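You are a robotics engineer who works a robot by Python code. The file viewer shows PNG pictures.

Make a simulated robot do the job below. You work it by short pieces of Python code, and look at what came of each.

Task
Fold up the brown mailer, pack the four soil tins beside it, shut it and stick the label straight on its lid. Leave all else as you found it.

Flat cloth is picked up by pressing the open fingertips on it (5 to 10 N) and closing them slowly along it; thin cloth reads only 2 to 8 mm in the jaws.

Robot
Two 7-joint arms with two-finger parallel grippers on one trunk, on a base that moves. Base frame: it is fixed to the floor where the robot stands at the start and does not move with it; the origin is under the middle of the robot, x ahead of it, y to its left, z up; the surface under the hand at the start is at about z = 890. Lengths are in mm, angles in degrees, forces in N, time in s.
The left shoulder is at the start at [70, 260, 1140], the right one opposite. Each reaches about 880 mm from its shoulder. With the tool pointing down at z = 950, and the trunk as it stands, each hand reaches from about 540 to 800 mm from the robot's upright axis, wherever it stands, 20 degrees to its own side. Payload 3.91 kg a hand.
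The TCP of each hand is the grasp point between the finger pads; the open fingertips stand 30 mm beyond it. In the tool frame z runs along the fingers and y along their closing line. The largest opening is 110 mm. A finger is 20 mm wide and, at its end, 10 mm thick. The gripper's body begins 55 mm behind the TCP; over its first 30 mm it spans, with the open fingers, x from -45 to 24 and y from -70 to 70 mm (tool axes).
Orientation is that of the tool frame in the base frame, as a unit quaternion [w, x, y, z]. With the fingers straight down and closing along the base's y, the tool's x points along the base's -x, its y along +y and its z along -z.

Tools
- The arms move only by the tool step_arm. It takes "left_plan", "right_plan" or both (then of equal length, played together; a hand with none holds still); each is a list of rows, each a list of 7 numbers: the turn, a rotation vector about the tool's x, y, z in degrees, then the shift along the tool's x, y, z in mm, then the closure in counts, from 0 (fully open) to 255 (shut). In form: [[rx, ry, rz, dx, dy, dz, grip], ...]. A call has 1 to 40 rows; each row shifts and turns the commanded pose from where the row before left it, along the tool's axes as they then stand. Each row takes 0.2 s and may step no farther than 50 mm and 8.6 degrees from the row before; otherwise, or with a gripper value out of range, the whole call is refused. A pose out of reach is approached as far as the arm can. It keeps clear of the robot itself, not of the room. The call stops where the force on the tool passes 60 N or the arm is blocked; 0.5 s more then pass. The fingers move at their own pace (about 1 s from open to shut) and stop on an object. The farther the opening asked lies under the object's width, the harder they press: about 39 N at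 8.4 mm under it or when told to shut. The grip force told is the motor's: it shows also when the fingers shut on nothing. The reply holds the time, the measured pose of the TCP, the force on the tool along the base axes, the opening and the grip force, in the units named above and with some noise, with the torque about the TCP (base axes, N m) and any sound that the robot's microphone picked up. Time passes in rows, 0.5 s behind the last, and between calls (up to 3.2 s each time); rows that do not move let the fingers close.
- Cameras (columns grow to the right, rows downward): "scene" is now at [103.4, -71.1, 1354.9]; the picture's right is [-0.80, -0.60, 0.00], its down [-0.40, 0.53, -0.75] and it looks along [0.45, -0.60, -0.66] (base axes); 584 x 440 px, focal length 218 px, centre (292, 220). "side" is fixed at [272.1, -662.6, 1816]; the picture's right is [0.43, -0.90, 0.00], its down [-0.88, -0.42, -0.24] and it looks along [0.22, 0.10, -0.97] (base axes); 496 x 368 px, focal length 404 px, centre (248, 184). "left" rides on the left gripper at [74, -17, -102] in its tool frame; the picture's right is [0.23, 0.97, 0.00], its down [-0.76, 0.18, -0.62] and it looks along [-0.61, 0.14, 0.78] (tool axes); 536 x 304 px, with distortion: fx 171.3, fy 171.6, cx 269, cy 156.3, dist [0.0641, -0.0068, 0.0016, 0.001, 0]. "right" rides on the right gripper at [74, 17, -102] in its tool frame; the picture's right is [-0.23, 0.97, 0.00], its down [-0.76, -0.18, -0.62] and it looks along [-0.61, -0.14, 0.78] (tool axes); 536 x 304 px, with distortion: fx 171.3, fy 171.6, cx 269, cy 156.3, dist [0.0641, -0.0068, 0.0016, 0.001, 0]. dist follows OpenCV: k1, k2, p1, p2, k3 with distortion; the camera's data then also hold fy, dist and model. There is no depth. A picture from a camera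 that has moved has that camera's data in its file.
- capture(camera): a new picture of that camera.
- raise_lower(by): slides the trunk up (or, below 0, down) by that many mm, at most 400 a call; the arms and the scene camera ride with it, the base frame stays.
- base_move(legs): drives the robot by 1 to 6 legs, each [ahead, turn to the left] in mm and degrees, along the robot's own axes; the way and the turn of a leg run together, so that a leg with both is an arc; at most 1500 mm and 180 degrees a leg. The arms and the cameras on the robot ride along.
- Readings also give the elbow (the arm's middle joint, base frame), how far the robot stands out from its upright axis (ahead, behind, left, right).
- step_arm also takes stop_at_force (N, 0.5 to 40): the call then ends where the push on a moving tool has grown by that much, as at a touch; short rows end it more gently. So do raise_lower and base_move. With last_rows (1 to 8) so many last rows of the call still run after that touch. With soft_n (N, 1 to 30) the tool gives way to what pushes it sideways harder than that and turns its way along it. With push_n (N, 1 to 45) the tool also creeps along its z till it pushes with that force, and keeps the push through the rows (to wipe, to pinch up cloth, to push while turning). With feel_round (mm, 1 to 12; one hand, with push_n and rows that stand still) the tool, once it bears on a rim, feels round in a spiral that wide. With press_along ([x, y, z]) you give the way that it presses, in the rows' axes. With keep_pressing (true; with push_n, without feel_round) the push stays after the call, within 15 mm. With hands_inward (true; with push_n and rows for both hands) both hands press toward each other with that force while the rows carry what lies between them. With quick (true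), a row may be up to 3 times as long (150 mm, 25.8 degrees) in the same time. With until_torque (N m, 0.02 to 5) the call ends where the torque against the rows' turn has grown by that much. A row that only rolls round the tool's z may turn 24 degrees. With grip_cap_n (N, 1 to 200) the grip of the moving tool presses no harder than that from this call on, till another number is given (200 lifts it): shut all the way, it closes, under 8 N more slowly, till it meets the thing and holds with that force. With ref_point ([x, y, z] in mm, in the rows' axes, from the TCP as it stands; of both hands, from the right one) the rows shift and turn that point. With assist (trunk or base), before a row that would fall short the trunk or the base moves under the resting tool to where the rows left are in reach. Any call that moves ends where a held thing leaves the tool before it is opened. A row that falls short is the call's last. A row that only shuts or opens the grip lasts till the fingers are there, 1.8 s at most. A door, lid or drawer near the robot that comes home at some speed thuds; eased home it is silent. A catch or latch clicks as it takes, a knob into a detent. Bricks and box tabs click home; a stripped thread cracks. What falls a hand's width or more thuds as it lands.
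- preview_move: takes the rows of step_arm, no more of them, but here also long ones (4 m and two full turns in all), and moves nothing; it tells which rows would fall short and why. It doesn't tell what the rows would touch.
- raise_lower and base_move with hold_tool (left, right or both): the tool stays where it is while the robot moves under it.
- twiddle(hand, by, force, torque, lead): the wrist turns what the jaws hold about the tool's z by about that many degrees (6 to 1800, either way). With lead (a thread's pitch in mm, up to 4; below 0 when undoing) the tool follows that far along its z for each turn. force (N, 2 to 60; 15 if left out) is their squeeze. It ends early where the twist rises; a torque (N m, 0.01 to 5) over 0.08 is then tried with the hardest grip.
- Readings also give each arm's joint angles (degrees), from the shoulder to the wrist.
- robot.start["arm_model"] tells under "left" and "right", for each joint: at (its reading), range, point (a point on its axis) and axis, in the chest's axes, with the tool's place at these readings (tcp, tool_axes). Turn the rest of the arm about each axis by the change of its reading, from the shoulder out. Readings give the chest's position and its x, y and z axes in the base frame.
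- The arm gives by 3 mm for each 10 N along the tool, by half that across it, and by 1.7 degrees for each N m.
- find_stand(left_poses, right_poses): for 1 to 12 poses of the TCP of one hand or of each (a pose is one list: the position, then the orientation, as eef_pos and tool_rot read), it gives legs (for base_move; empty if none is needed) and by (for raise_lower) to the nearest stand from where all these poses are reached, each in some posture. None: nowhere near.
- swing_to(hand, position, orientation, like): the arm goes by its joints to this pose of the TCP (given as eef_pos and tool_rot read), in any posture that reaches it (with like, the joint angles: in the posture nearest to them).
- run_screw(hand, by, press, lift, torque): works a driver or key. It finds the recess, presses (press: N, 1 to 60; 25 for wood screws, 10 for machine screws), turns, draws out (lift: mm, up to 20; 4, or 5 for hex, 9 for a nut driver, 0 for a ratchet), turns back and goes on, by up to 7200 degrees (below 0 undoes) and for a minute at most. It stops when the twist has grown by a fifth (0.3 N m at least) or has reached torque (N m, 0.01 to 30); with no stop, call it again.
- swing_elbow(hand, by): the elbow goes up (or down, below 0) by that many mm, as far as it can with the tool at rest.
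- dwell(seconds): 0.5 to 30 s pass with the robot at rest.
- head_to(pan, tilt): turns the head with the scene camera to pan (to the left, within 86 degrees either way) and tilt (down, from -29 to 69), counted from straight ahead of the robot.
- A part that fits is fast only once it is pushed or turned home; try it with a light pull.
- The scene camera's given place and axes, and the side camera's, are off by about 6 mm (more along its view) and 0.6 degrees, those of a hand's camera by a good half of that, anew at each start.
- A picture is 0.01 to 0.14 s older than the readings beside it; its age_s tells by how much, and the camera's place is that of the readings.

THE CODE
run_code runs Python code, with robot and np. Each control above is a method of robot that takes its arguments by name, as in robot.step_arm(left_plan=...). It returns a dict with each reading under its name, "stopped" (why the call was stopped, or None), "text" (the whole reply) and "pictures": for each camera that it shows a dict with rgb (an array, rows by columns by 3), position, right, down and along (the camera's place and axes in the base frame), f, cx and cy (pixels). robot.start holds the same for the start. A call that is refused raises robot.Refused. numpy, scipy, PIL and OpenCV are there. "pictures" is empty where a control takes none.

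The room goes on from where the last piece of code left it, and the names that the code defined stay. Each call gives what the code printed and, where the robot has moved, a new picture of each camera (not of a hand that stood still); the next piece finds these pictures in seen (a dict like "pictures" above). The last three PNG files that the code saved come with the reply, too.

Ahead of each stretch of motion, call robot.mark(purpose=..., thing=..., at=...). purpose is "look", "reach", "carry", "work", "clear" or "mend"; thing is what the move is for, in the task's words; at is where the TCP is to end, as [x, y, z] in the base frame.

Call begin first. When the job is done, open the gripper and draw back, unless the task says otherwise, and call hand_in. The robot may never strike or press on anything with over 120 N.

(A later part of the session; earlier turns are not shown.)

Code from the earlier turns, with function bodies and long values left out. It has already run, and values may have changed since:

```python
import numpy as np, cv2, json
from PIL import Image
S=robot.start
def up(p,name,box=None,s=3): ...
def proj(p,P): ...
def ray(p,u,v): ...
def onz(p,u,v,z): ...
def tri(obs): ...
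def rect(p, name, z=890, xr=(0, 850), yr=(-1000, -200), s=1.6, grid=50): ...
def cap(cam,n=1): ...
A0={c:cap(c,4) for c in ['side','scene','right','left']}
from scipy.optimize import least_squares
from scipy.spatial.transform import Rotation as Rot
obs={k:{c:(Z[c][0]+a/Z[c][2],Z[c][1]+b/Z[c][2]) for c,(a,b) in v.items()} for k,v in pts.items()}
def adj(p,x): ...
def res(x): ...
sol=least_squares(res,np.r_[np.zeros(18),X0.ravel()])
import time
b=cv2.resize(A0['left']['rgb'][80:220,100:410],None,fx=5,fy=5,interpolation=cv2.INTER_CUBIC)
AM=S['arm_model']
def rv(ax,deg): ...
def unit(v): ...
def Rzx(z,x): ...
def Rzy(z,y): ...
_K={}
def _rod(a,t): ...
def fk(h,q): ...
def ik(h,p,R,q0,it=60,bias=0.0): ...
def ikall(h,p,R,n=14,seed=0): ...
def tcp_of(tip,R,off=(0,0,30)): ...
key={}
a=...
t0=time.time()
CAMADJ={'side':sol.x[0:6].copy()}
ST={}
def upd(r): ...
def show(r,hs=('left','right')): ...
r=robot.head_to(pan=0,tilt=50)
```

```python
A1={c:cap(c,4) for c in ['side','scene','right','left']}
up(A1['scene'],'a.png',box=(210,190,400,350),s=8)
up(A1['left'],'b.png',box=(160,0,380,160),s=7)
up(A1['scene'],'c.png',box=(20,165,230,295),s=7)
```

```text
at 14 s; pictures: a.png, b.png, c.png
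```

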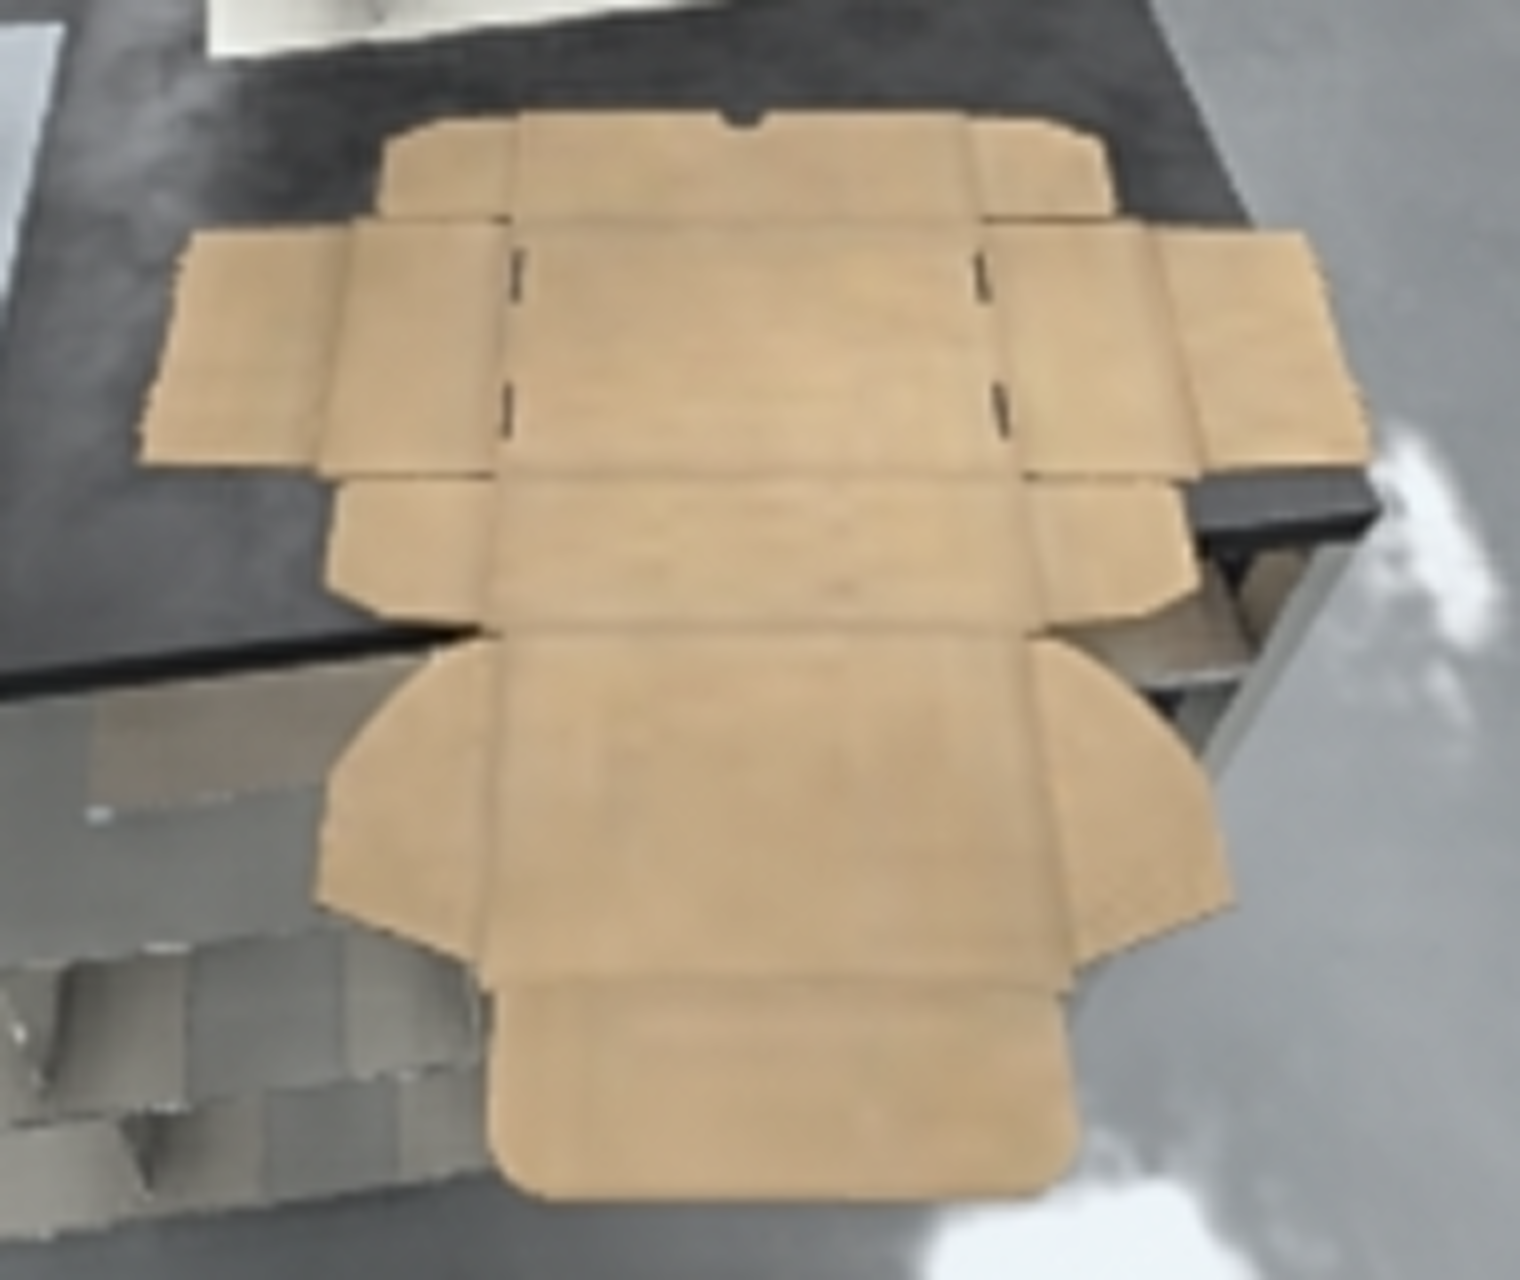

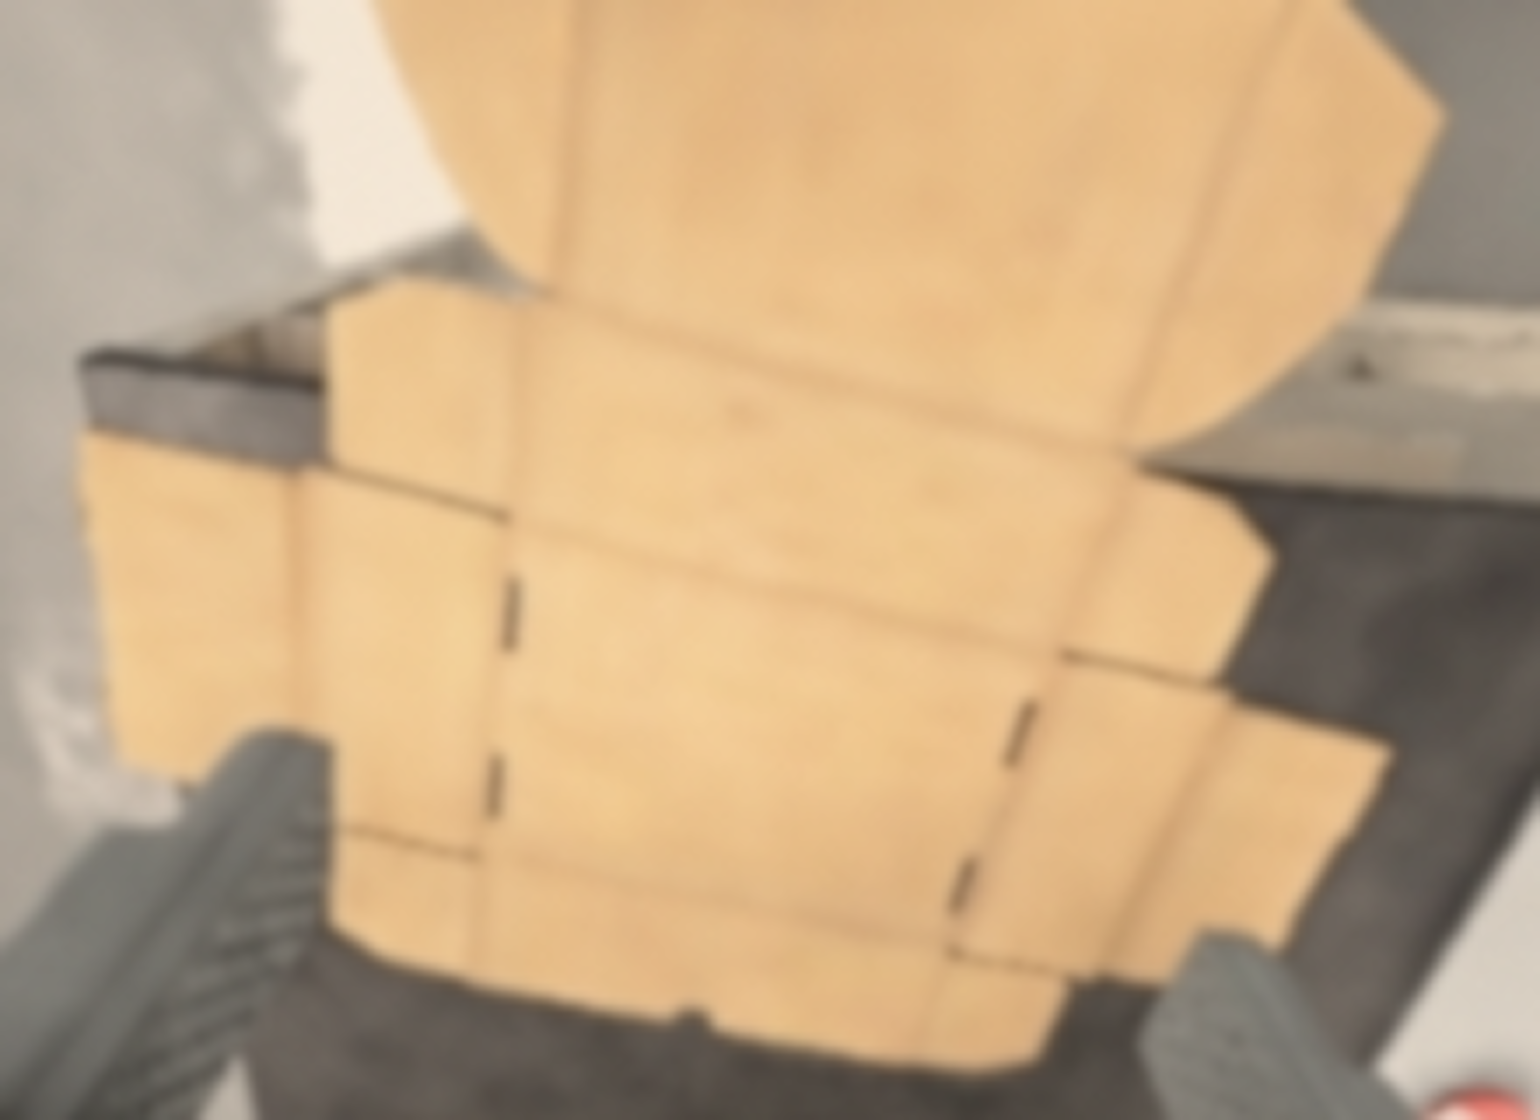

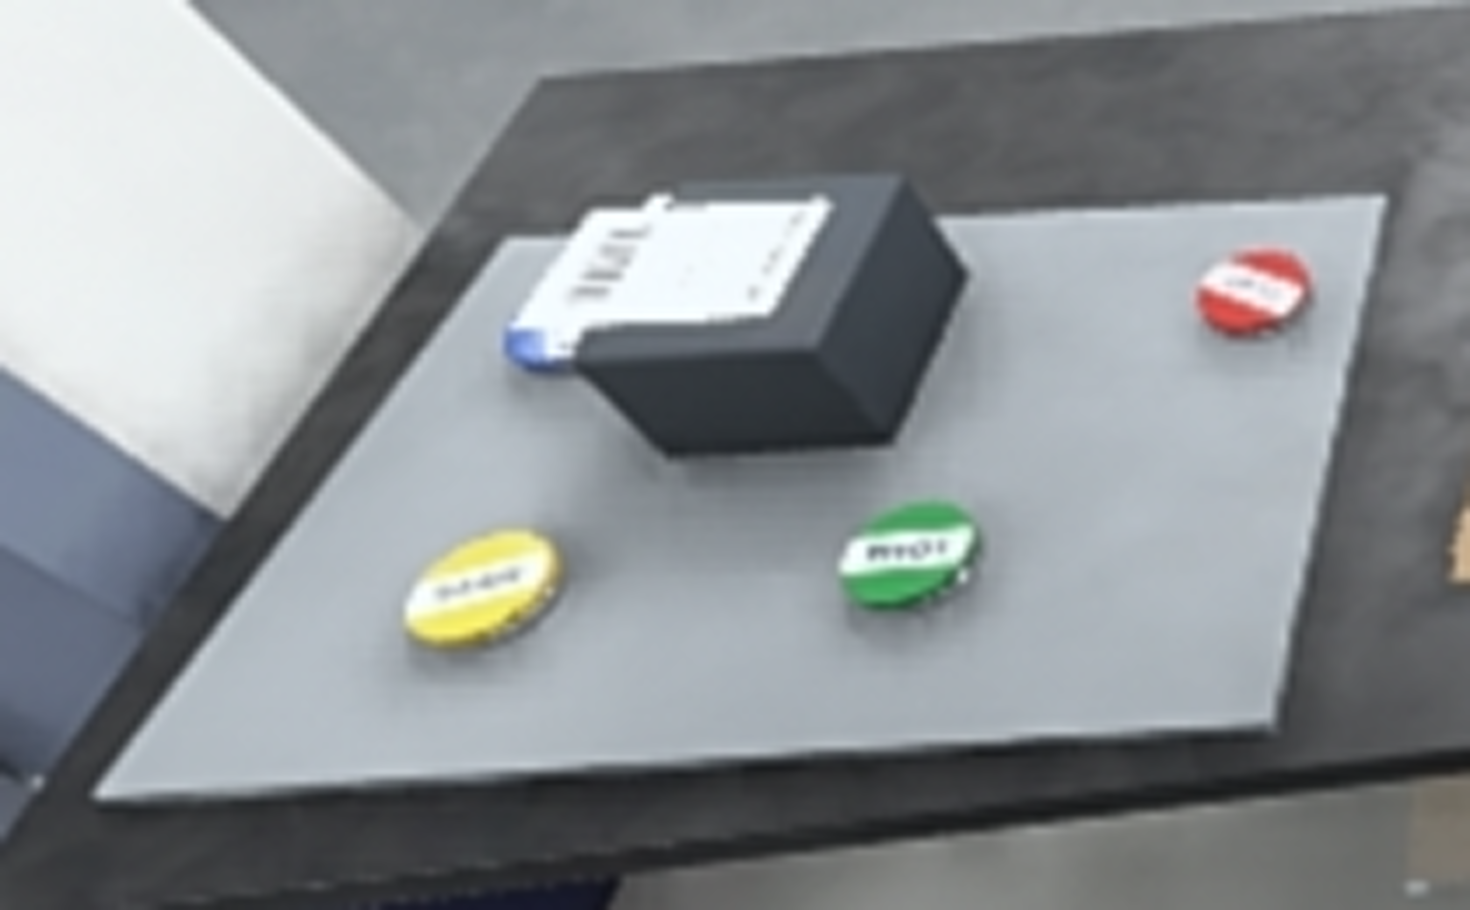

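```python
OBS=[]  # (cam, picture, name, u, v)
for k,v in obs.items():
    if k in('tab','lidBL','lidBR'):continue
    for c,uv in v.items():OBS.append((c,A0[c],k,uv[0],uv[1]))
def addobs(c,p,z,d):
    for k,(a,b) in d.items():OBS.append((c,p,k,z[0]+a/z[2],z[1]+b/z[2]))
addobs('scene',A1['scene'],(210,190,8),dict(FL=(510,219),FR=(984,219),BL=(497,474),BR=(1025,474),sL2=(519,250),sL1=(507,438),sR2=(979,253),sR1=(1004,438),eFL1=(386,141),eFR1=(1103,137),eBL=(325,585),eBR=(1201,583),iLF=(192,231),iRF=(1306,233),iLB=(139,464),iRB=(1372,464),oLF=(355,218),oRF=(1143,221),oLB=(316,476),oRB=(1201,478),fTL=(519,113),fTR=(967,113),dL=(314,902),dR=(1238,902),lidFL=(478,990),lidFR=(1076,992)))
addobs('left',A1['left'],(160,0,7),dict(BL=(1061,655),BR=(510,517),FL=(952,953),FR=(480,857),sL1=(1029,702),sL2=(956,914),sR1=(514,576),sR2=(494,820),eBL=(1276,555),eBR=(330,315),iLB=(1394,747),iRB=(82,429),iRF=(122,766),eFL1=(1040,1056),eFR1=(329,921),dL=(1447,117),oLB=(1232,694)))
addobs('side',A0['side'],(110,100,6),dict(dR=(678,1304),lidFR=(509,1249)))
par0=dict(a=67.5,b=105,s1=48,sb=101,e1x=115,e1y=165,e2x=130,e2y=142,ox=66,oy=175,ix=60,iy=245,fx=132,fy=104,dx=233,dy=155,lx=261,ly=98,droop=0.)
def mpt(k,g):
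    T=dict(FL=(g['a'],g['b']),FR=(g['a'],-g['b']),BL=(-g['a'],g['b']),BR=(-g['a'],-g['b']),sL1=(-g['s1'],g['sb']),sL2=(g['s1'],g['sb']),sR1=(-g['s1'],-g['sb']),sR2=(g['s1'],-g['sb']),
    eFL1=(g['e1x'],g['e1y']),eFR1=(g['e1x'],-g['e1y']),eBL=(-g['e1x'],g['e1y']),eBR=(-g['e1x'],-g['e1y']),eFL2=(g['e2x'],g['e2y']),eFR2=(g['e2x'],-g['e2y']),
    oLF=(g['ox'],g['oy']),oRF=(g['ox'],-g['oy']),oLB=(-g['ox'],g['oy']),oRB=(-g['ox'],-g['oy']),iLF=(g['ix'],g['iy']),iRF=(g['ix'],-g['iy']),iLB=(-g['ix'],g['iy']),iRB=(-g['ix'],-g['iy']),
    fTL=(g['fx'],g['fy']),fTR=(g['fx'],-g['fy']),dL=(-g['dx'],g['dy']),dR=(-g['dx'],-g['dy']),lidFL=(-g['lx'],g['ly']),lidFR=(-g['lx'],-g['ly']))
    x,y=T[k];return np.array([x,y,min(0,x+134)*np.radians(g['droop'])])
def adjc(p,x):
    B=np.stack([p['right'],p['down'],p['along']],1);B=Rot.from_matrix(B).as_matrix();q=dict(p)
    q['position']=np.array(p['position'])+B@x[:3];B=B@Rot.from_rotvec(np.radians(x[3:6])).as_matrix()
    q['right'],q['down'],q['along']=B.T;return q
CN=['side','scene','right','left'];PN=list(par0)
def fitall(ztop=None):
    def res(x):
        g=dict(zip(PN,x[28:]));Rb=rv((0,0,1),x[27]);r=[];cache={}
        for c,p,k,u,v in OBS:
            if id(p) not in cache:i=CN.index(c);cache[id(p)]=adjc(p,x[6*i:6*i+6])
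            r+=list((proj(cache[id(p)],x[24:27]+Rb@mpt(k,g))[0]-(u,v))/0.45)
        for i,c in enumerate(CN):
            s=0.55 if c in('right','left') else 1
            r+=list(x[6*i:6*i+3]/(np.array([3.5,3.5,5])*s))+list(x[6*i+3:6*i+6]/(0.4*s))
        if ztop:r.append((x[26]-ztop)/0.3)
        return np.array(r)
    s=least_squares(res,np.r_[np.zeros(24),458,-564,900,-16.5,list(par0.values())],loss='soft_l1')
    cov=np.linalg.inv(s.jac.T@s.jac)
    print(s.x[:24].reshape(4,6).round(2),'rms',np.sqrt(np.mean(s.fun**2)).round(2));print('pose',s.x[24:28].round(2),np.sqrt(np.diag(cov))[24:28].round(2));print({k:round(float(v),1) for k,v in zip(PN,s.x[28:])})
    return s.x
xs=fitall()
```

```text
[[-0.2  -0.4   0.59  0.05  0.04 -0.16]
 [-4.18 -1.65 -1.15  0.03 -0.27 -0.29]
 [-1.26 -3.99  4.11  0.27  0.05  0.55]
 [ 0.53  1.12 -5.27 -0.01  0.14 -0.04]] rms 0.73
pose [ 457.69 -563.76  893.63  -16.88] [1.04 1.42 3.04 0.18]
{'a': 67.8, 'b': 105.9, 's1': 48.5, 'sb': 101.5, 'e1x': 115.8, 'e1y': 166.6, 'e2x': 129.4, 'e2y': 143.6, 'ox': 67.2, 'oy': 176.0, 'ix': 60.2, 'iy': 247.8, 'fx': 133.0, 'fy': 105.4, 'dx': 235.2, 'dy': 155.4, 'lx': 263.5, 'ly': 97.6, 'droop': 0.8}
at 14 s; pictures: none, as the robot has not moved
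```

```python
from scipy.interpolate import PchipInterpolator, CubicSpline
from scipy.spatial.transform import RotationSpline, Slerp
for i,c in enumerate(CN):CAMADJ[c]=xs[6*i:6*i+6]
BX={'o':np.array([457.7,-563.8,893.6]),'R':rv((0,0,1),-16.9)}
def b2w(p): return BX['o']+BX['R']@np.array(p,float)
def w2b(p): return BX['R'].T@(np.array(p,float)-BX['o'])
def q2R(q): return Rot.from_quat([q[1],q[2],q[3],q[0]]).as_matrix()
def R2q(R): q=Rot.from_matrix(R).as_quat();return [float(q[3]),float(q[0]),float(q[1]),float(q[2])]
def cur(h): return np.array(ST[h+'_eef_pos'],float),q2R(ST[h+'_tool_rot'])
def W(pt,Rb,off=(0,0,30)):
    "world TCP pose that puts tool point off at box point pt"
    R=BX['R']@Rb;return b2w(pt)-R@np.array(off,float),R
def tipb(h,off=(0,0,30)): p,R=cur(h);return w2b(p+R@np.array(off,float))
def gcount(w): return float(np.clip(255*(1-w/110.),0,255))
CMD={h:cur(h) for h in('left','right')};GR={'left':0.,'right':0.}
def ang(Ra,Rb): return np.degrees(np.linalg.norm(Rot.from_matrix(Ra.T@Rb).as_rotvec()))
def dense(start,wps,blend=0.4):
    "polyline through poses with rounded corners; wps: (pos,R[,grip])"
    P=[start]+list(wps);out=[]
    def lerp(a,b,t):
        return (a[0]*(1-t)+b[0]*t, a[1]@Rot.from_rotvec(t*Rot.from_matrix(a[1].T@b[1]).as_rotvec()).as_matrix(), a[2]*(1-t)+b[2]*t)
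    for i in range(1,len(P)):
        if len(P[i])==2:P[i]=(P[i][0],P[i][1],P[i-1][2])
    prev=P[0]
    for i in range(1,len(P)):
        last=i==len(P)-1
        a=P[i] if last or not blend else lerp(P[i-1],P[i],1-blend)
        out+=[lerp(prev,a,t) for t in np.linspace(0,1,12,endpoint=False)]
        if last or not blend:prev=a;continue
        b=lerp(P[i],P[i+1],blend)
        out+=[lerp(lerp(a,P[i],t),lerp(P[i],b,t),t) for t in np.linspace(0,1,14,endpoint=False)];prev=b
    out.append(P[-1]);return out,lerp
def timed(h,wps,v=35,w=7,n=None,blend=0.4,start=None,ease=True):
    st=start or (CMD[h][0],CMD[h][1],GR[h]);d,lerp=dense(st,wps,blend)
    s=np.r_[0,np.cumsum([max(np.linalg.norm(b[0]-a[0])/v,ang(a[1],b[1])/w,abs(a[2]-b[2])/60,1e-6) for a,b in zip(d,d[1:])])]
    if n is None:n=max(1,int(np.ceil(s[-1]+(2.0 if ease and s[-1]>1 else 0))))
    wt=np.ones(n)
    if ease and n>3:
        for k,f in enumerate((0.3,0.7)):wt[k]=min(wt[k],f);wt[-1-k]=min(wt[-1-k],f)
    u=np.cumsum(wt)/wt.sum()*s[-1];out=[]
    for x in u:
        j=min(np.searchsorted(s,x,side='right')-1,len(d)-2);out.append(lerp(d[j],d[j+1],min(1,(x-s[j])/(s[j+1]-s[j]))))
    return out
def torows(h,poses,start=None):
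    p,R=start or CMD[h];rows=[]
    for q,Q,g in poses:
        rows.append([float(x) for x in np.r_[np.degrees(Rot.from_matrix(R.T@Q).as_rotvec()),R.T@(q-p)]]+[int(round(g))]);p,R=q,Q
    return rows
def chest(): return np.array(ST['chest position']),np.array(ST['chest axes']).T
def sim(h,poses,q=None,bias=0.05,pr=3):
    c,C=chest();q=np.array(ST[h+'_joint angles']) if q is None else q
    for i,ps in enumerate(poses):
        q,e,m,P=ik(h,C.T@(ps[0]-c),C.T@ps[1],q,it=10,bias=bias)
        if i%pr==0 or i==len(poses)-1 or e>2:print(i,q.round().astype(int),'err %.1f marg %.0f'%(e,m),'elbow',w2b(c+C@P[3]).round(),'wr',w2b(c+C@P[4]).round())
    return q
def prev(**pl):
    r=robot.preview_move(**{h+'_plan':torows(h,p) for h,p in pl.items()});print(r['text']);return r
def pad(pl):
    n=max(len(p) for p in pl.values());return {h:list(p)+[p[-1]]*(n-len(p)) for h,p in pl.items()}
def run(pl,quiet=False,**kw):
    pl=pad(pl);r=robot.step_arm(**{h+'_plan':torows(h,p) for h,p in pl.items()},**kw);upd(r)
    for h,p in pl.items():
        GR[h]=p[-1][2]
        CMD[h]=cur(h) if (r['stopped'] or 'push_n' in kw or 'soft_n' in kw) else (p[-1][0],p[-1][1])
    if not quiet: rep(r,pl)
    return r
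def rep(r,pl=()):
    known=('left_','right_','trunk','robot x','stands','chest','head','t:')
    print('t=%.1f stop=%s'%(r['t'],r['stopped']),[l for l in r['text'].split('\n') if not l.startswith(known)])
    for h in('left','right'):
        p,R=cur(h);e=''
        if h in pl:e=' err %s %.1fdeg'%((BX['R'].T@(p-pl[h][-1][0])).round(1),ang(R,pl[h][-1][1]))
        print(' ',h,'tip',tipb(h).round(1),'F',(BX['R'].T@np.array(ST[h+'_ft_force'])).round(1),'T',(BX['R'].T@np.array(ST[h+'_wrist_torque'])).round(2),'w',ST[h+'_gripper_width'],'g',ST[h+'_gripper_force'],'q',np.round(ST[h+'_joint angles']).astype(int),'elb',w2b(ST[h+'_elbow']).round(),e)
def mark(purpose,thing,pose): robot.mark(purpose=purpose,thing=thing,at=[round(float(x),1) for x in pose[0]])
print(tipb('left'),tipb('right'))
RH=Rzx((-np.tan(np.radians(10)),-np.tan(np.radians(25)),-1),(1,0,0))
def lowest(Rb,w=0):
    c=[np.array([x,y,30.]) for x in(-10,10) for y in(-(10+w/2),10+w/2)];return min(c,key=lambda a:(Rb@a)[2])
print(lowest(RH),(RH@(lowest(RH)-[0,0,30])))
pL=timed('left',[W((-60,20,230),Rzx((0,-0.1,-1),(0,-1,0)))+(150,),W((5,55,90),RH)+(255,),W((5,45,22),RH)+(255,)])
print(len(pL));sim('left',pL);prev(left=pL);
```

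```text
[-120.25356638  -25.24836179  329.9       ] [-146.07680713 -429.58539946  328.30011993]
[ 10. -10.  30.] [ 9.87470421  8.39616847 -5.65637444]
30
0 [ 141  -11 -118   88  -51   51 -164] err 0.0 marg 8 elbow [-262.  199.  663.] wr [-177.   -9.  596.]
3 [ 137   -9 -117   88  -53   48 -148] err 0.0 marg 14 elbow [-240.  212.  647.] wr [-160.    3.  580.]
6 [ 132   -6 -115   89  -57   43 -131] err 0.0 marg 17 elbow [-215.  228.  625.] wr [-140.   16.  562.]
9 [ 127   -3 -113   89  -61   38 -113] err 0.0 marg 20 elbow [-194.  245.  601.] wr [-122.   29.  543.]
12 [ 122   -1 -111   88  -63   34  -97] err 0.0 marg 21 elbow [-175.  259.  574.] wr [-101.   43.  522.]
15 [ 116    1 -111   85  -64   32  -81] err 0.0 marg 20 elbow [-158.  273.  544.] wr [-75.  60. 496.]
18 [ 111    3 -110   82  -64   32  -67] err 0.0 marg 20 elbow [-143.  288.  510.] wr [-45.  80. 465.]
21 [ 105    6 -109   78  -64   31  -53] err 0.0 marg 20 elbow [-132.  306.  472.] wr [-17. 107. 430.]
24 [  98    9 -106   74  -62   29  -39] err 0.0 marg 22 elbow [-126.  325.  432.] wr [  6. 136. 391.]
27 [  90   11 -104   69  -59   25  -28] err 0.0 marg 25 elbow [-124.  335.  377.] wr [ 22. 159. 326.]
29 [  86    9 -105   65  -57   24  -30] err 0.0 marg 27 elbow [-124.  324.  354.] wr [ 24. 154. 293.]
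every row is in reach
at 14 s; pictures: scene, side
```

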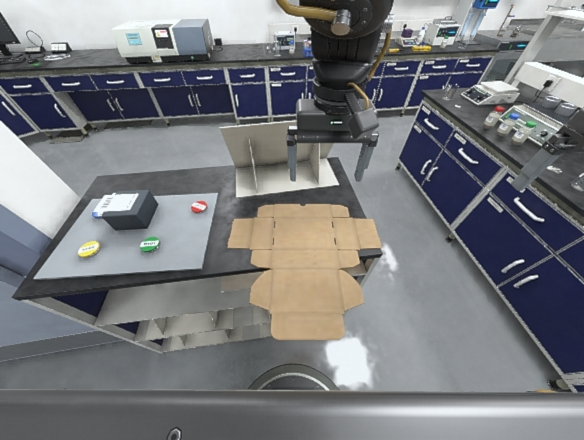

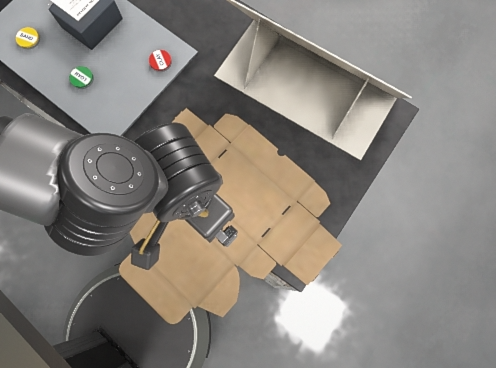

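```python
mark('reach','brown mailer',W((5,45,5),RH))
r=run({'left':pL})
LP=r['pictures']['left']
r=run({'left':timed('left',[W((5,45,-6),RH)],v=3,ease=False)},stop_at_force=3)
print(r['text'])
print('low corner',tipb('left',lowest(RH)))
```

```text
t=20.7 stop=None ["left joints allow a turn about the tool's z of: [170.0, -220.0]"]
  left tip [ 4.4 47.2 22.9] F [-0.5  1.   0.4] T [-0.04  0.02  0.01] w 0.0 g 30.7 q [  85    9 -102   65  -60   22  -32] elb [-125.  323.  347.]  err [-0.6  2.2  0.9] 0.2deg
  right tip [-146.1 -429.5  328.4] F [-1.2  0.3  0.5] T [ 0.03 -0.01 -0.02] w 110.0 g 0.1 q [-17 139  17 108 -66  41 132] elb [-394. -470.  657.] 
Traceback (most recent call last):
  File "code11", line 4, in <module>
    LP=r['pictures']['left']
       ~~~~~~~~~~~~~^^^^^^^^
KeyError: 'left'
at 21 s; pictures: scene, left, side
```

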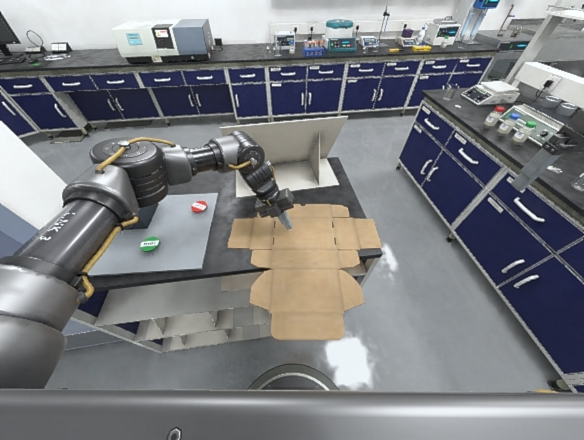

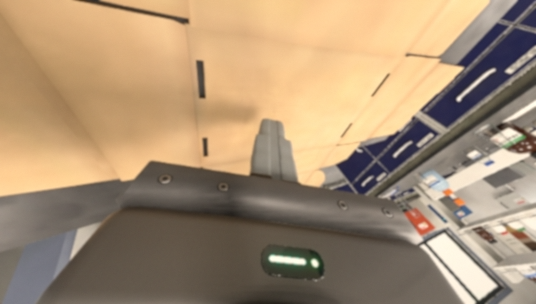

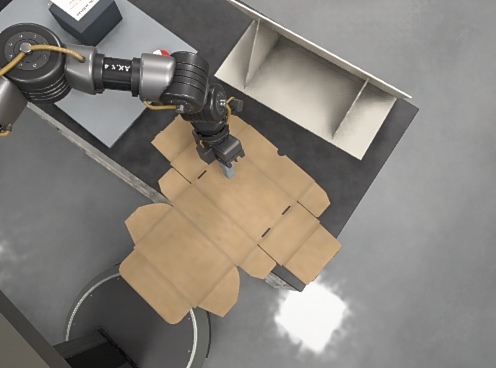

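```python
L1=cap('left',3)
def sync(*hs):
    for h in hs:CMD[h]=cur(h)
sync('left')
r=run({'left':timed('left',[W((5,45,-6),RH)],v=3,ease=False)},stop_at_force=3)
print(r['text'])
print('low corner',tipb('left',lowest(RH)))
up(L1,'a.png',s=3)
```

```text
t=22.9 stop=stopped in row 8 (left hand): the force on the tool changed by as much as was asked; the commanded pose now lies on the row's line, as far along as the tool got ["left joints allow a turn about the tool's z of: [170.0, -220.0]", "stopped in row 8 (left hand): the force on the tool changed by as much as was asked; the commanded pose now lies on the row's line, as far along as the tool got"]
  left tip [ 4.3 43.6  4.3] F [0.4 1.  0.6] T [ 0.02 -0.02 -0.01] w 0.0 g 30.4 q [  83    8 -103   62  -59   22  -34] elb [-125.  318.  339.]  err [-0.7 -1.4 10.3] 0.1deg
  right tip [-146.3 -429.5  328.4] F [-0.9 -0.3  0.4] T [0.01 0.   0.03] w 110.0 g 0.0 q [-17 139  17 108 -66  41 132] elb [-394. -469.  655.] 
t: 22.9
left_eef_pos: [482.7, -512.7, 924.7]
left_tool_rot: [0.202, 0.96, -0.159, -0.108]
left_ft_force: [0.7, 0.8, 0.6]
left_wrist_torque: [0.01, -0.02, -0.01]
left_gripper_width: 0.0
left_gripper_force: 30.4
left_joint angles: [83.4, 8.4, -102.8, 62.5, -59.0, 22.0, -33.5]
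left_elbow: [430.5, -223.7, 1232.9]
right_eef_pos: [192.8, -932.1, 1252.0]
right_tool_rot: [0.001, 0.15, 0.989, -0.001]
right_ft_force: [-0.9, 0.0, 0.4]
right_wrist_torque: [0.01, 0.0, 0.03]
right_gripper_width: 110.0
right_gripper_force: 0.0
right_joint angles: [-16.7, 138.6, 17.2, 107.6, -66.4, 41.3, 131.6]
right_elbow: [-55.5, -898.2, 1548.9]
left joints allow a turn about the tool's z of: [170.0, -220.0]
trunk travel left (down, up): [-790.0, 150.0]
robot x, y, heading: [-76.8, -362.2, -17.2]
stands out: [700.0, 284.0, 363.0, 585.0]
chest position: [-80.2, -361.9, 1278.8]
chest axes: [[0.9552, -0.2959, 0.0001], [0.2959, 0.9552, 0.0001], [-0.0001, -0.0001, 1.0]]
head pan, tilt: [0.0, 49.9]
stopped in row 8 (left hand): the force on the tool changed by as much as was asked; the commanded pose now lies on the row's line, as far along as the tool got
low corner [14.20745206 52.05234975 -1.40663182]
at 23 s; pictures: scene, left, side, a.png
```

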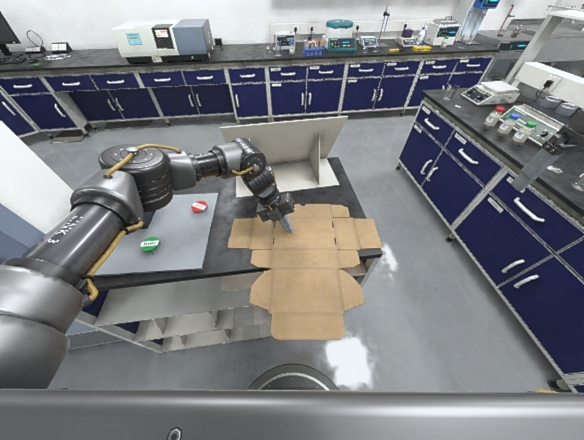

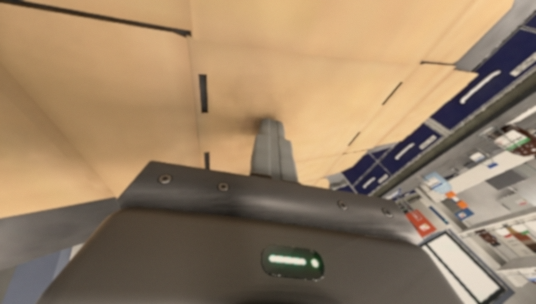

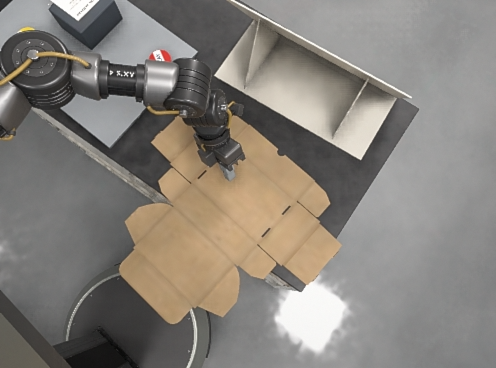

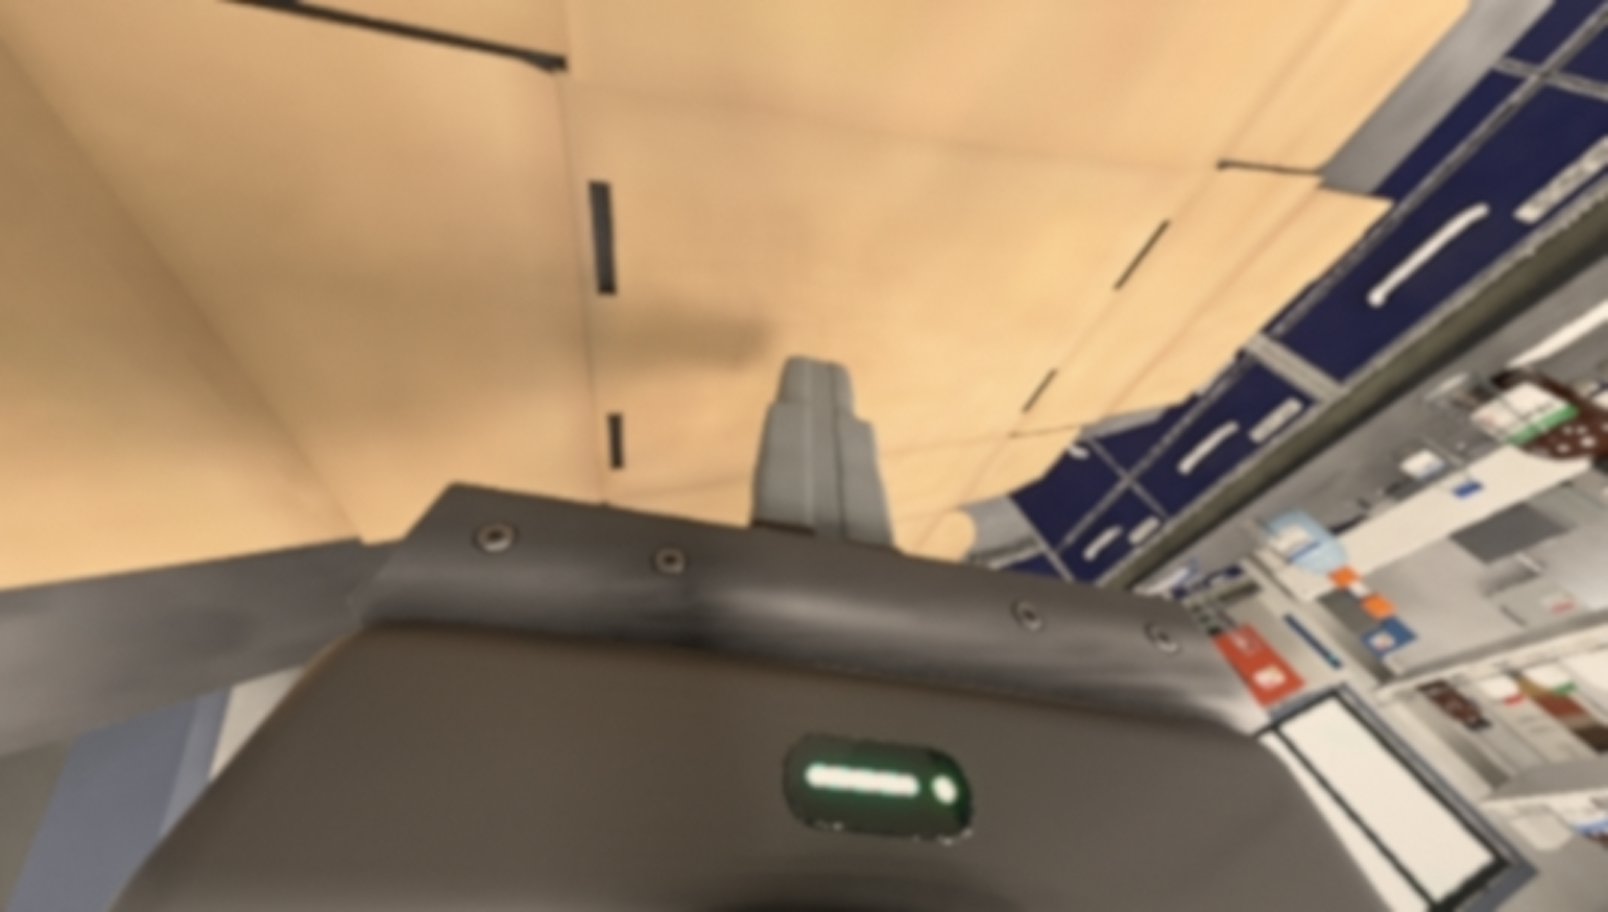

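```python
def still(h,n=2,g=None): return [(CMD[h][0],CMD[h][1],GR[h] if g is None else g)]*n
def press(h,N,n=4,**kw):
    d=[float(x) for x in cur(h)[1].T@np.array([0,0,-1.])]
    return run({h:still(h,n)},push_n=N,press_along=d,keep_pressing=True,**kw)
mark('work','brown mailer',cur('left'))
try:
    r=press('left',16)
except robot.Refused as e: print('refused',e)
RW=Rzx((-np.tan(np.radians(3)),0,-1),(0,-1,0))
print(RW.round(2))
c,C=chest()
for tip in[(128,-45,60),(128,-45,0),(30,-45,50)]:
    p,R=W(tip,RW)
    print(tip,[(q.round().astype(int).tolist(),round(m),w2b(c+C@P[3]).round().tolist()) for q,m,P in ikall('right',C.T@(p-c),C.T@R,n=24)])
```

```text
t=24.0 stop=None ["left joints allow a turn about the tool's z of: [170.0, -220.0]"]
  left tip [ 4.5 43.9  1.6] F [-1.8  0.1 15.3] T [-0.04  0.01 -0.03] w 0.0 g 30.3 q [  83    8 -103   62  -58   22  -34] elb [-128.  320.  333.]  err [-0.   0.4 -2.7] 0.5deg
  right tip [-148.7 -430.2  328.5] F [-0.2  0.4 -0.3] T [0.04 0.02 0.02] w 110.0 g 0.1 q [-17 139  17 108 -66  41 132] elb [-394. -469.  655.] 
[[ 0.   -1.   -0.05]
 [-1.    0.    0.  ]
 [ 0.    0.05 -1.  ]]
(128, -45, 60) [([72, -12, -1, 18, -31, -95, -48], 11, [-145.0, -145.0, 303.0]), ([66, -16, -8, 30, 11, -100, -84], 7, [-161.0, -121.0, 271.0])]
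(128, -45, 0) [([71, -15, -4, 10, 0, -84, -75], 8, [-152.0, -126.0, 298.0])]
(30, -45, 50) [([96, 0, -118, 61, -70, 21, 62], 14, [-130.0, -197.0, 414.0])]
at 24 s; pictures: scene, side
```

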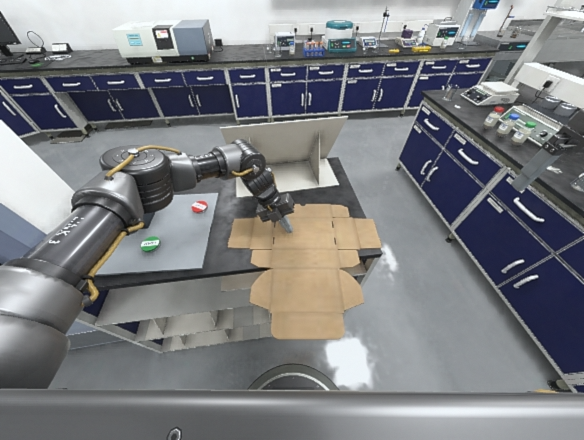

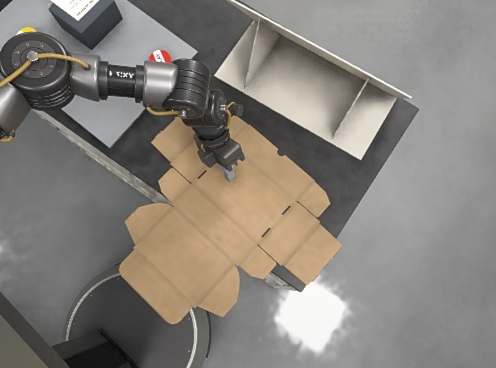

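```python
A2={c:cap(c,4) for c in ['side','scene','left','right']}
a=cv2.resize(A1['scene']['rgb'][190:350,210:400],None,fx=4,fy=4,interpolation=cv2.INTER_CUBIC);b=cv2.resize(A2['scene']['rgb'][190:350,210:400],None,fx=4,fy=4,interpolation=cv2.INTER_CUBIC)
m=a.copy();m[...,0]=a[...,0];m[...,1]=b[...,0];m[...,2]=b[...,0]
a2=cv2.resize(A1['side']['rgb'][100:335,110:360],None,fx=3,fy=3,interpolation=cv2.INTER_CUBIC);b2=cv2.resize(A2['side']['rgb'][100:335,110:360],None,fx=3,fy=3,interpolation=cv2.INTER_CUBIC)
m2=a2.copy();m2[...,1]=b2[...,0];m2[...,2]=b2[...,0]
Image.fromarray(np.hstack([np.vstack([m,np.zeros((65,760,3),np.uint8)]),m2])).save('a.png')
up(A2['left'],'b.png',s=3)
RW=Rzx((-np.tan(np.radians(2.5)),0,-1),(0,-1,0));OW=(0,-55,30)
for tip in[(140,-45,70),(137,-45,0),(30,-45,50)]:
    p,R=W(tip,RW,OW)
    q,e,m,P=ik('right',C.T@(p-c),C.T@R,[89,-5,-118,45,-70,25,53],it=60,bias=0.3);print(tip,q.round(),e,m,w2b(c+C@P[3]).round())
qa=np.array(ST['right_joint angles']);p,R=W((140,-45,70),RW,OW);qb=ik('right',C.T@(p-c),C.T@R,[89,-5,-118,45,-70,25,53],it=60,bias=0.3)[0]
for t in np.linspace(0,1,9):
    pp,RR,P,_=fk('right',qa*(1-t)+qb*t);print(t,w2b(c+C@pp).round(),(BX['R'].T@C@RR[:,2]).round(2),w2b(c+C@P[3]).round())
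```

```text
(140, -45, 70) [  97.  -12. -136.   36.  -65.   43.   53.] 0.05417029217306979 10.997109089040919 [-140. -130.  408.]
(137, -45, 0) [  89.  -13. -140.   31.  -60.   42.   55.] 0.000840671466169273 7.395698271973771 [-143. -121.  356.]
(30, -45, 50) [  98.    6. -115.   81.  -68.   14.   76.] 0.005324140873023797 16.224261482024005 [-130. -236.  430.]
0.0 [-148. -429.  359.] [ 0.  0. -1.] [-397. -468.  656.]
0.125 [-186. -537.  306.] [ 0.14  0.26 -0.96] [-470. -553.  573.]
0.25 [-206. -565.  191.] [ 0.22  0.51 -0.83] [-494. -598.  453.]
0.375 [-188. -506.   66.] [ 0.19  0.71 -0.68] [-457. -597.  334.]
0.5 [-145. -386.  -20.] [ 0.04  0.83 -0.55] [-373. -552.  250.]
0.625 [-101. -255.  -56.] [-0.18  0.82 -0.54] [-269. -471.  223.]
0.75 [ -58. -154.  -51.] [-0.36  0.66 -0.66] [-181. -365.  253.]
0.875 [  5. -92.  -6.] [-0.34  0.35 -0.87] [-133. -247.  325.]
1.0 [ 86. -45. 102.] [-0.04  0.   -1.  ] [-140. -130.  408.]
at 24 s; pictures: a.png, b.png
```

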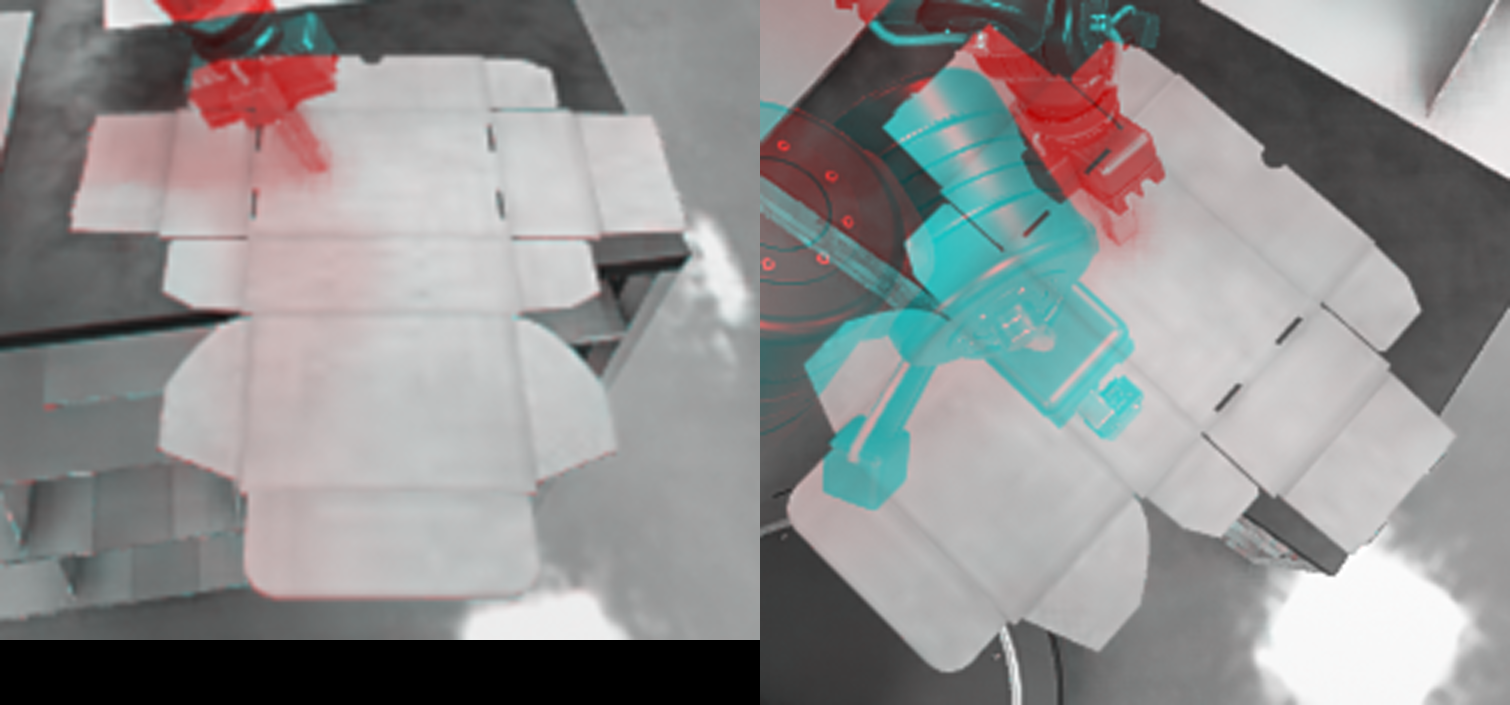

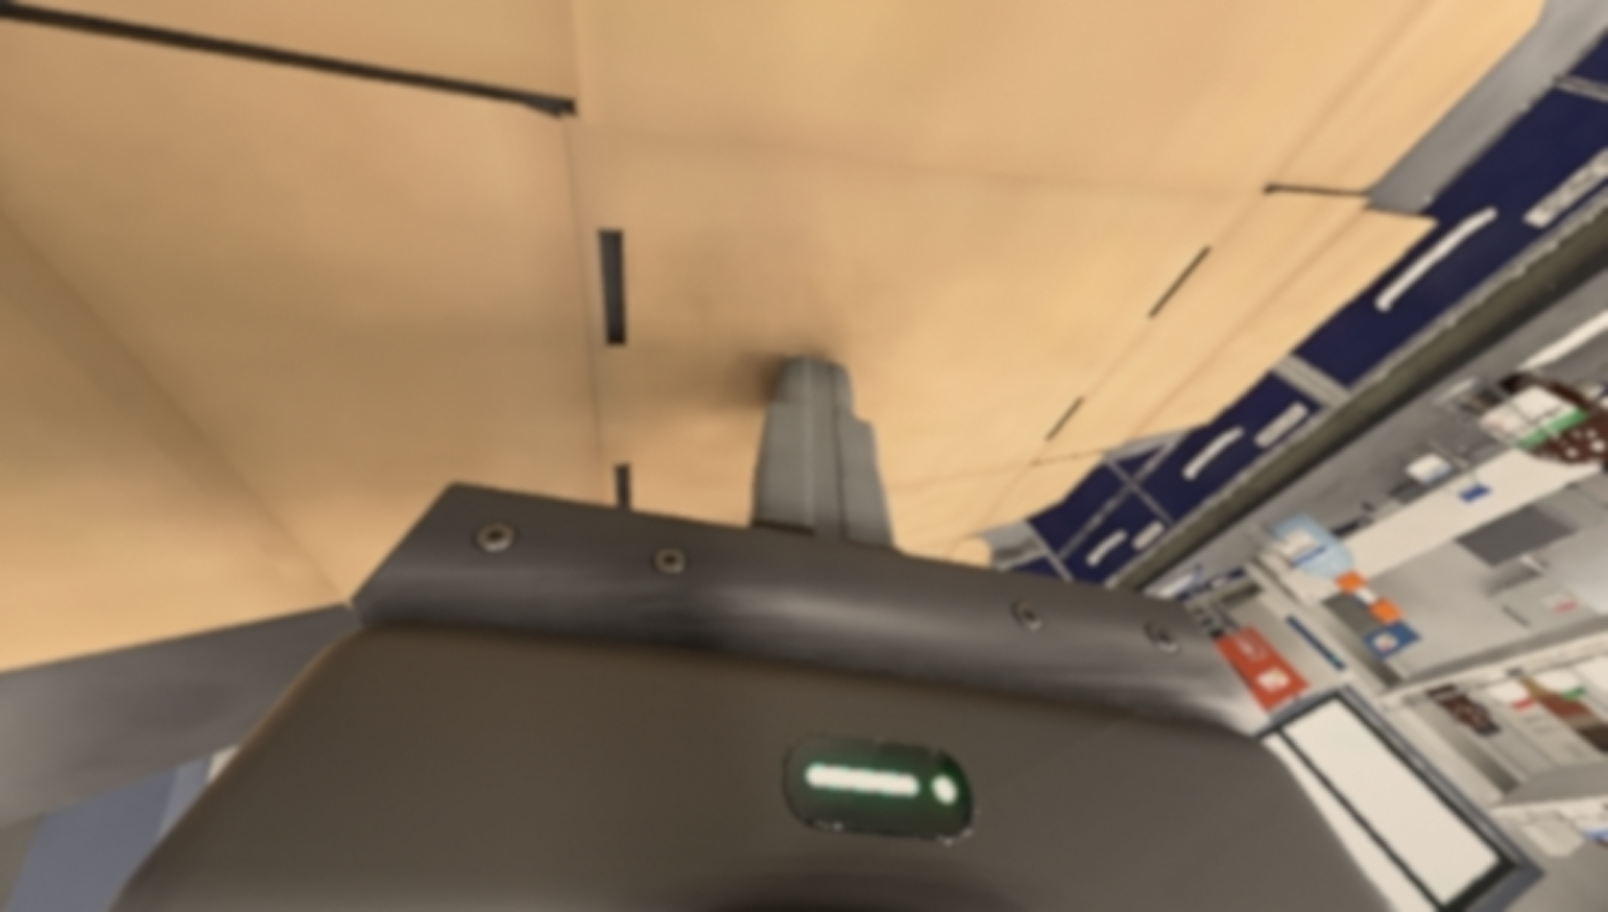

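```python
def iksol(h,pose,q0,bias=0.3):
    c,C=chest();q,e,m,P=ik(h,C.T@(pose[0]-c),C.T@pose[1],q0,it=70,bias=bias);return q,e,m,w2b(c+C@P[3])
def swing(h,pose,q):
    r=robot.swing_to(hand=h,position=[float(x) for x in pose[0]],orientation=R2q(pose[1]),like=[float(x) for x in q]);upd(r)
    CMD[h]=cur(h) if r['stopped'] else (pose[0],pose[1]);rep(r,{h:[pose]});return r
tgt=W((10,-270,210),RW)
q,e,m,el=iksol('right',tgt,[100,20,-115,70,-70,25,60]);print(q.round(),e,m,el)
mark('reach','brown mailer',W((140,-55,0),RW,OW))
r=swing('right',tgt,q)
pR=timed('right',[W((145,-60,90),RW,OW),W((140,-55,25),RW,OW)])
print(len(pR));sim('right',pR);prev(right=pR+timed('right',[W((140,-55,-3),RW,OW)],start=pR[-1]));
```

```text
[ 120.   27. -126.   81.  -74.   31.   49.] 0.008812495951877745 9.698558956805002 [-196.09854129 -375.25751003  543.56033249]
t=29.9 stop=None []
  left tip [ 4.6 43.9  1.5] F [-2.9  0.8 16.3] T [-0.12 -0.03  0.  ] w 0.0 g 30.0 q [  83    8 -103   62  -58   22  -34] elb [-128.  320.  333.] 
  right tip [  10.4 -270.2  209.5] F [ 0.5 -0.   0.4] T [-0.01 -0.   -0.02] w 110.0 g 0.1 q [ 118   28 -123   81  -77   29   48] elb [-193. -377.  536.]  err [ 0.3 -0.3 -0.5] 0.4deg
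11
0 [ 118   26 -124   80  -76   30   49] err 0.0 marg 8 elbow [-190. -371.  535.] wr [  -3. -236.  493.]
3 [ 111   15 -123   71  -72   30   54] err 0.0 marg 12 elbow [-155. -302.  505.] wr [  24. -161.  450.]
6 [ 103    0 -127   51  -70   34   52] err 0.0 marg 14 elbow [-134. -202.  453.] wr [ 53. -72. 397.]
9 [  93  -11 -136   33  -64   41   52] err 0.0 marg 11 elbow [-139. -133.  382.] wr [ 58. -24. 318.]
10 [  91  -11 -136   33  -64   41   52] err 0.0 marg 11 elbow [-139. -131.  374.] wr [ 57. -24. 308.]
every row is in reach
at 30 s; pictures: scene, right, side
```

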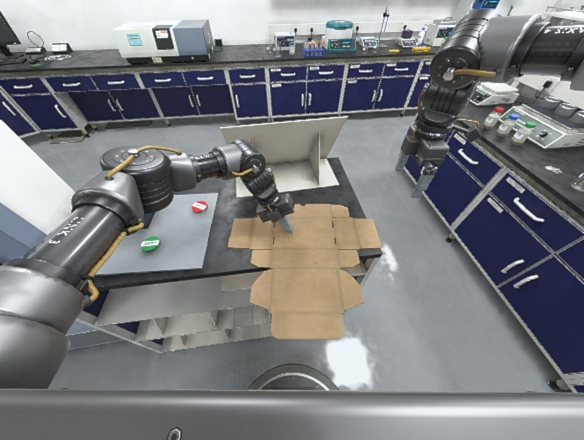

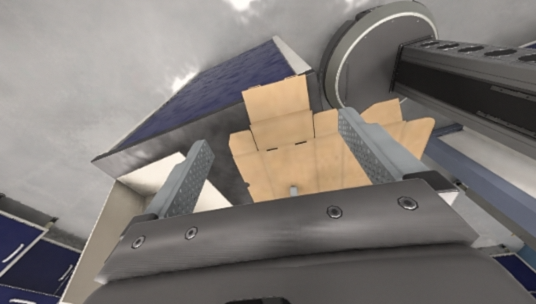

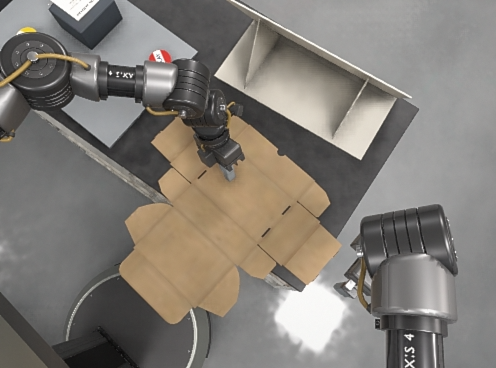

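```python
r=run({'right':pR})
R1=cap('right',3)
print(tipb('right',OW))
up(R1,'a.png',s=3)
def cadj(c,p): return adjc(p,CAMADJ[c])
def rectb(c,p,name,z=0,xr=(-150,160),yr=(-260,260),s=3,grid=20):
    q=cadj(c,p);q=dict(q);q['position']=w2b(q['position'])
    for k in('right','down','along'):q[k]=BX['R'].T@q[k]
    return rect(q,name,z=z,xr=xr,yr=yr,s=s,grid=grid)
rectb('right',R1,'b.png',xr=(-80,160),yr=(-260,120),s=4);
```

```text
t=32.6 stop=None ["right joints allow a turn about the tool's z of: [130.0, -240.0]"]
  left tip [ 4.6 43.9  1.5] F [-2.  -0.7 15.9] T [-0.05 -0.04 -0.02] w 0.0 g 30.4 q [  83    8 -103   62  -58   22  -34] elb [-128.  320.  333.] 
  right tip [ 85.6 -54.6  28.3] F [0.1 0.6 0.8] T [-0.01  0.03  0.05] w 110.0 g 0.0 q [  92  -11 -136   34  -63   40   53] elb [-136. -131.  378.]  err [0.4 0.3 0.9] 0.4deg
[140.54243502 -54.70145156  26.16713028]
at 33 s; pictures: scene, right, side, a.png, b.png
```

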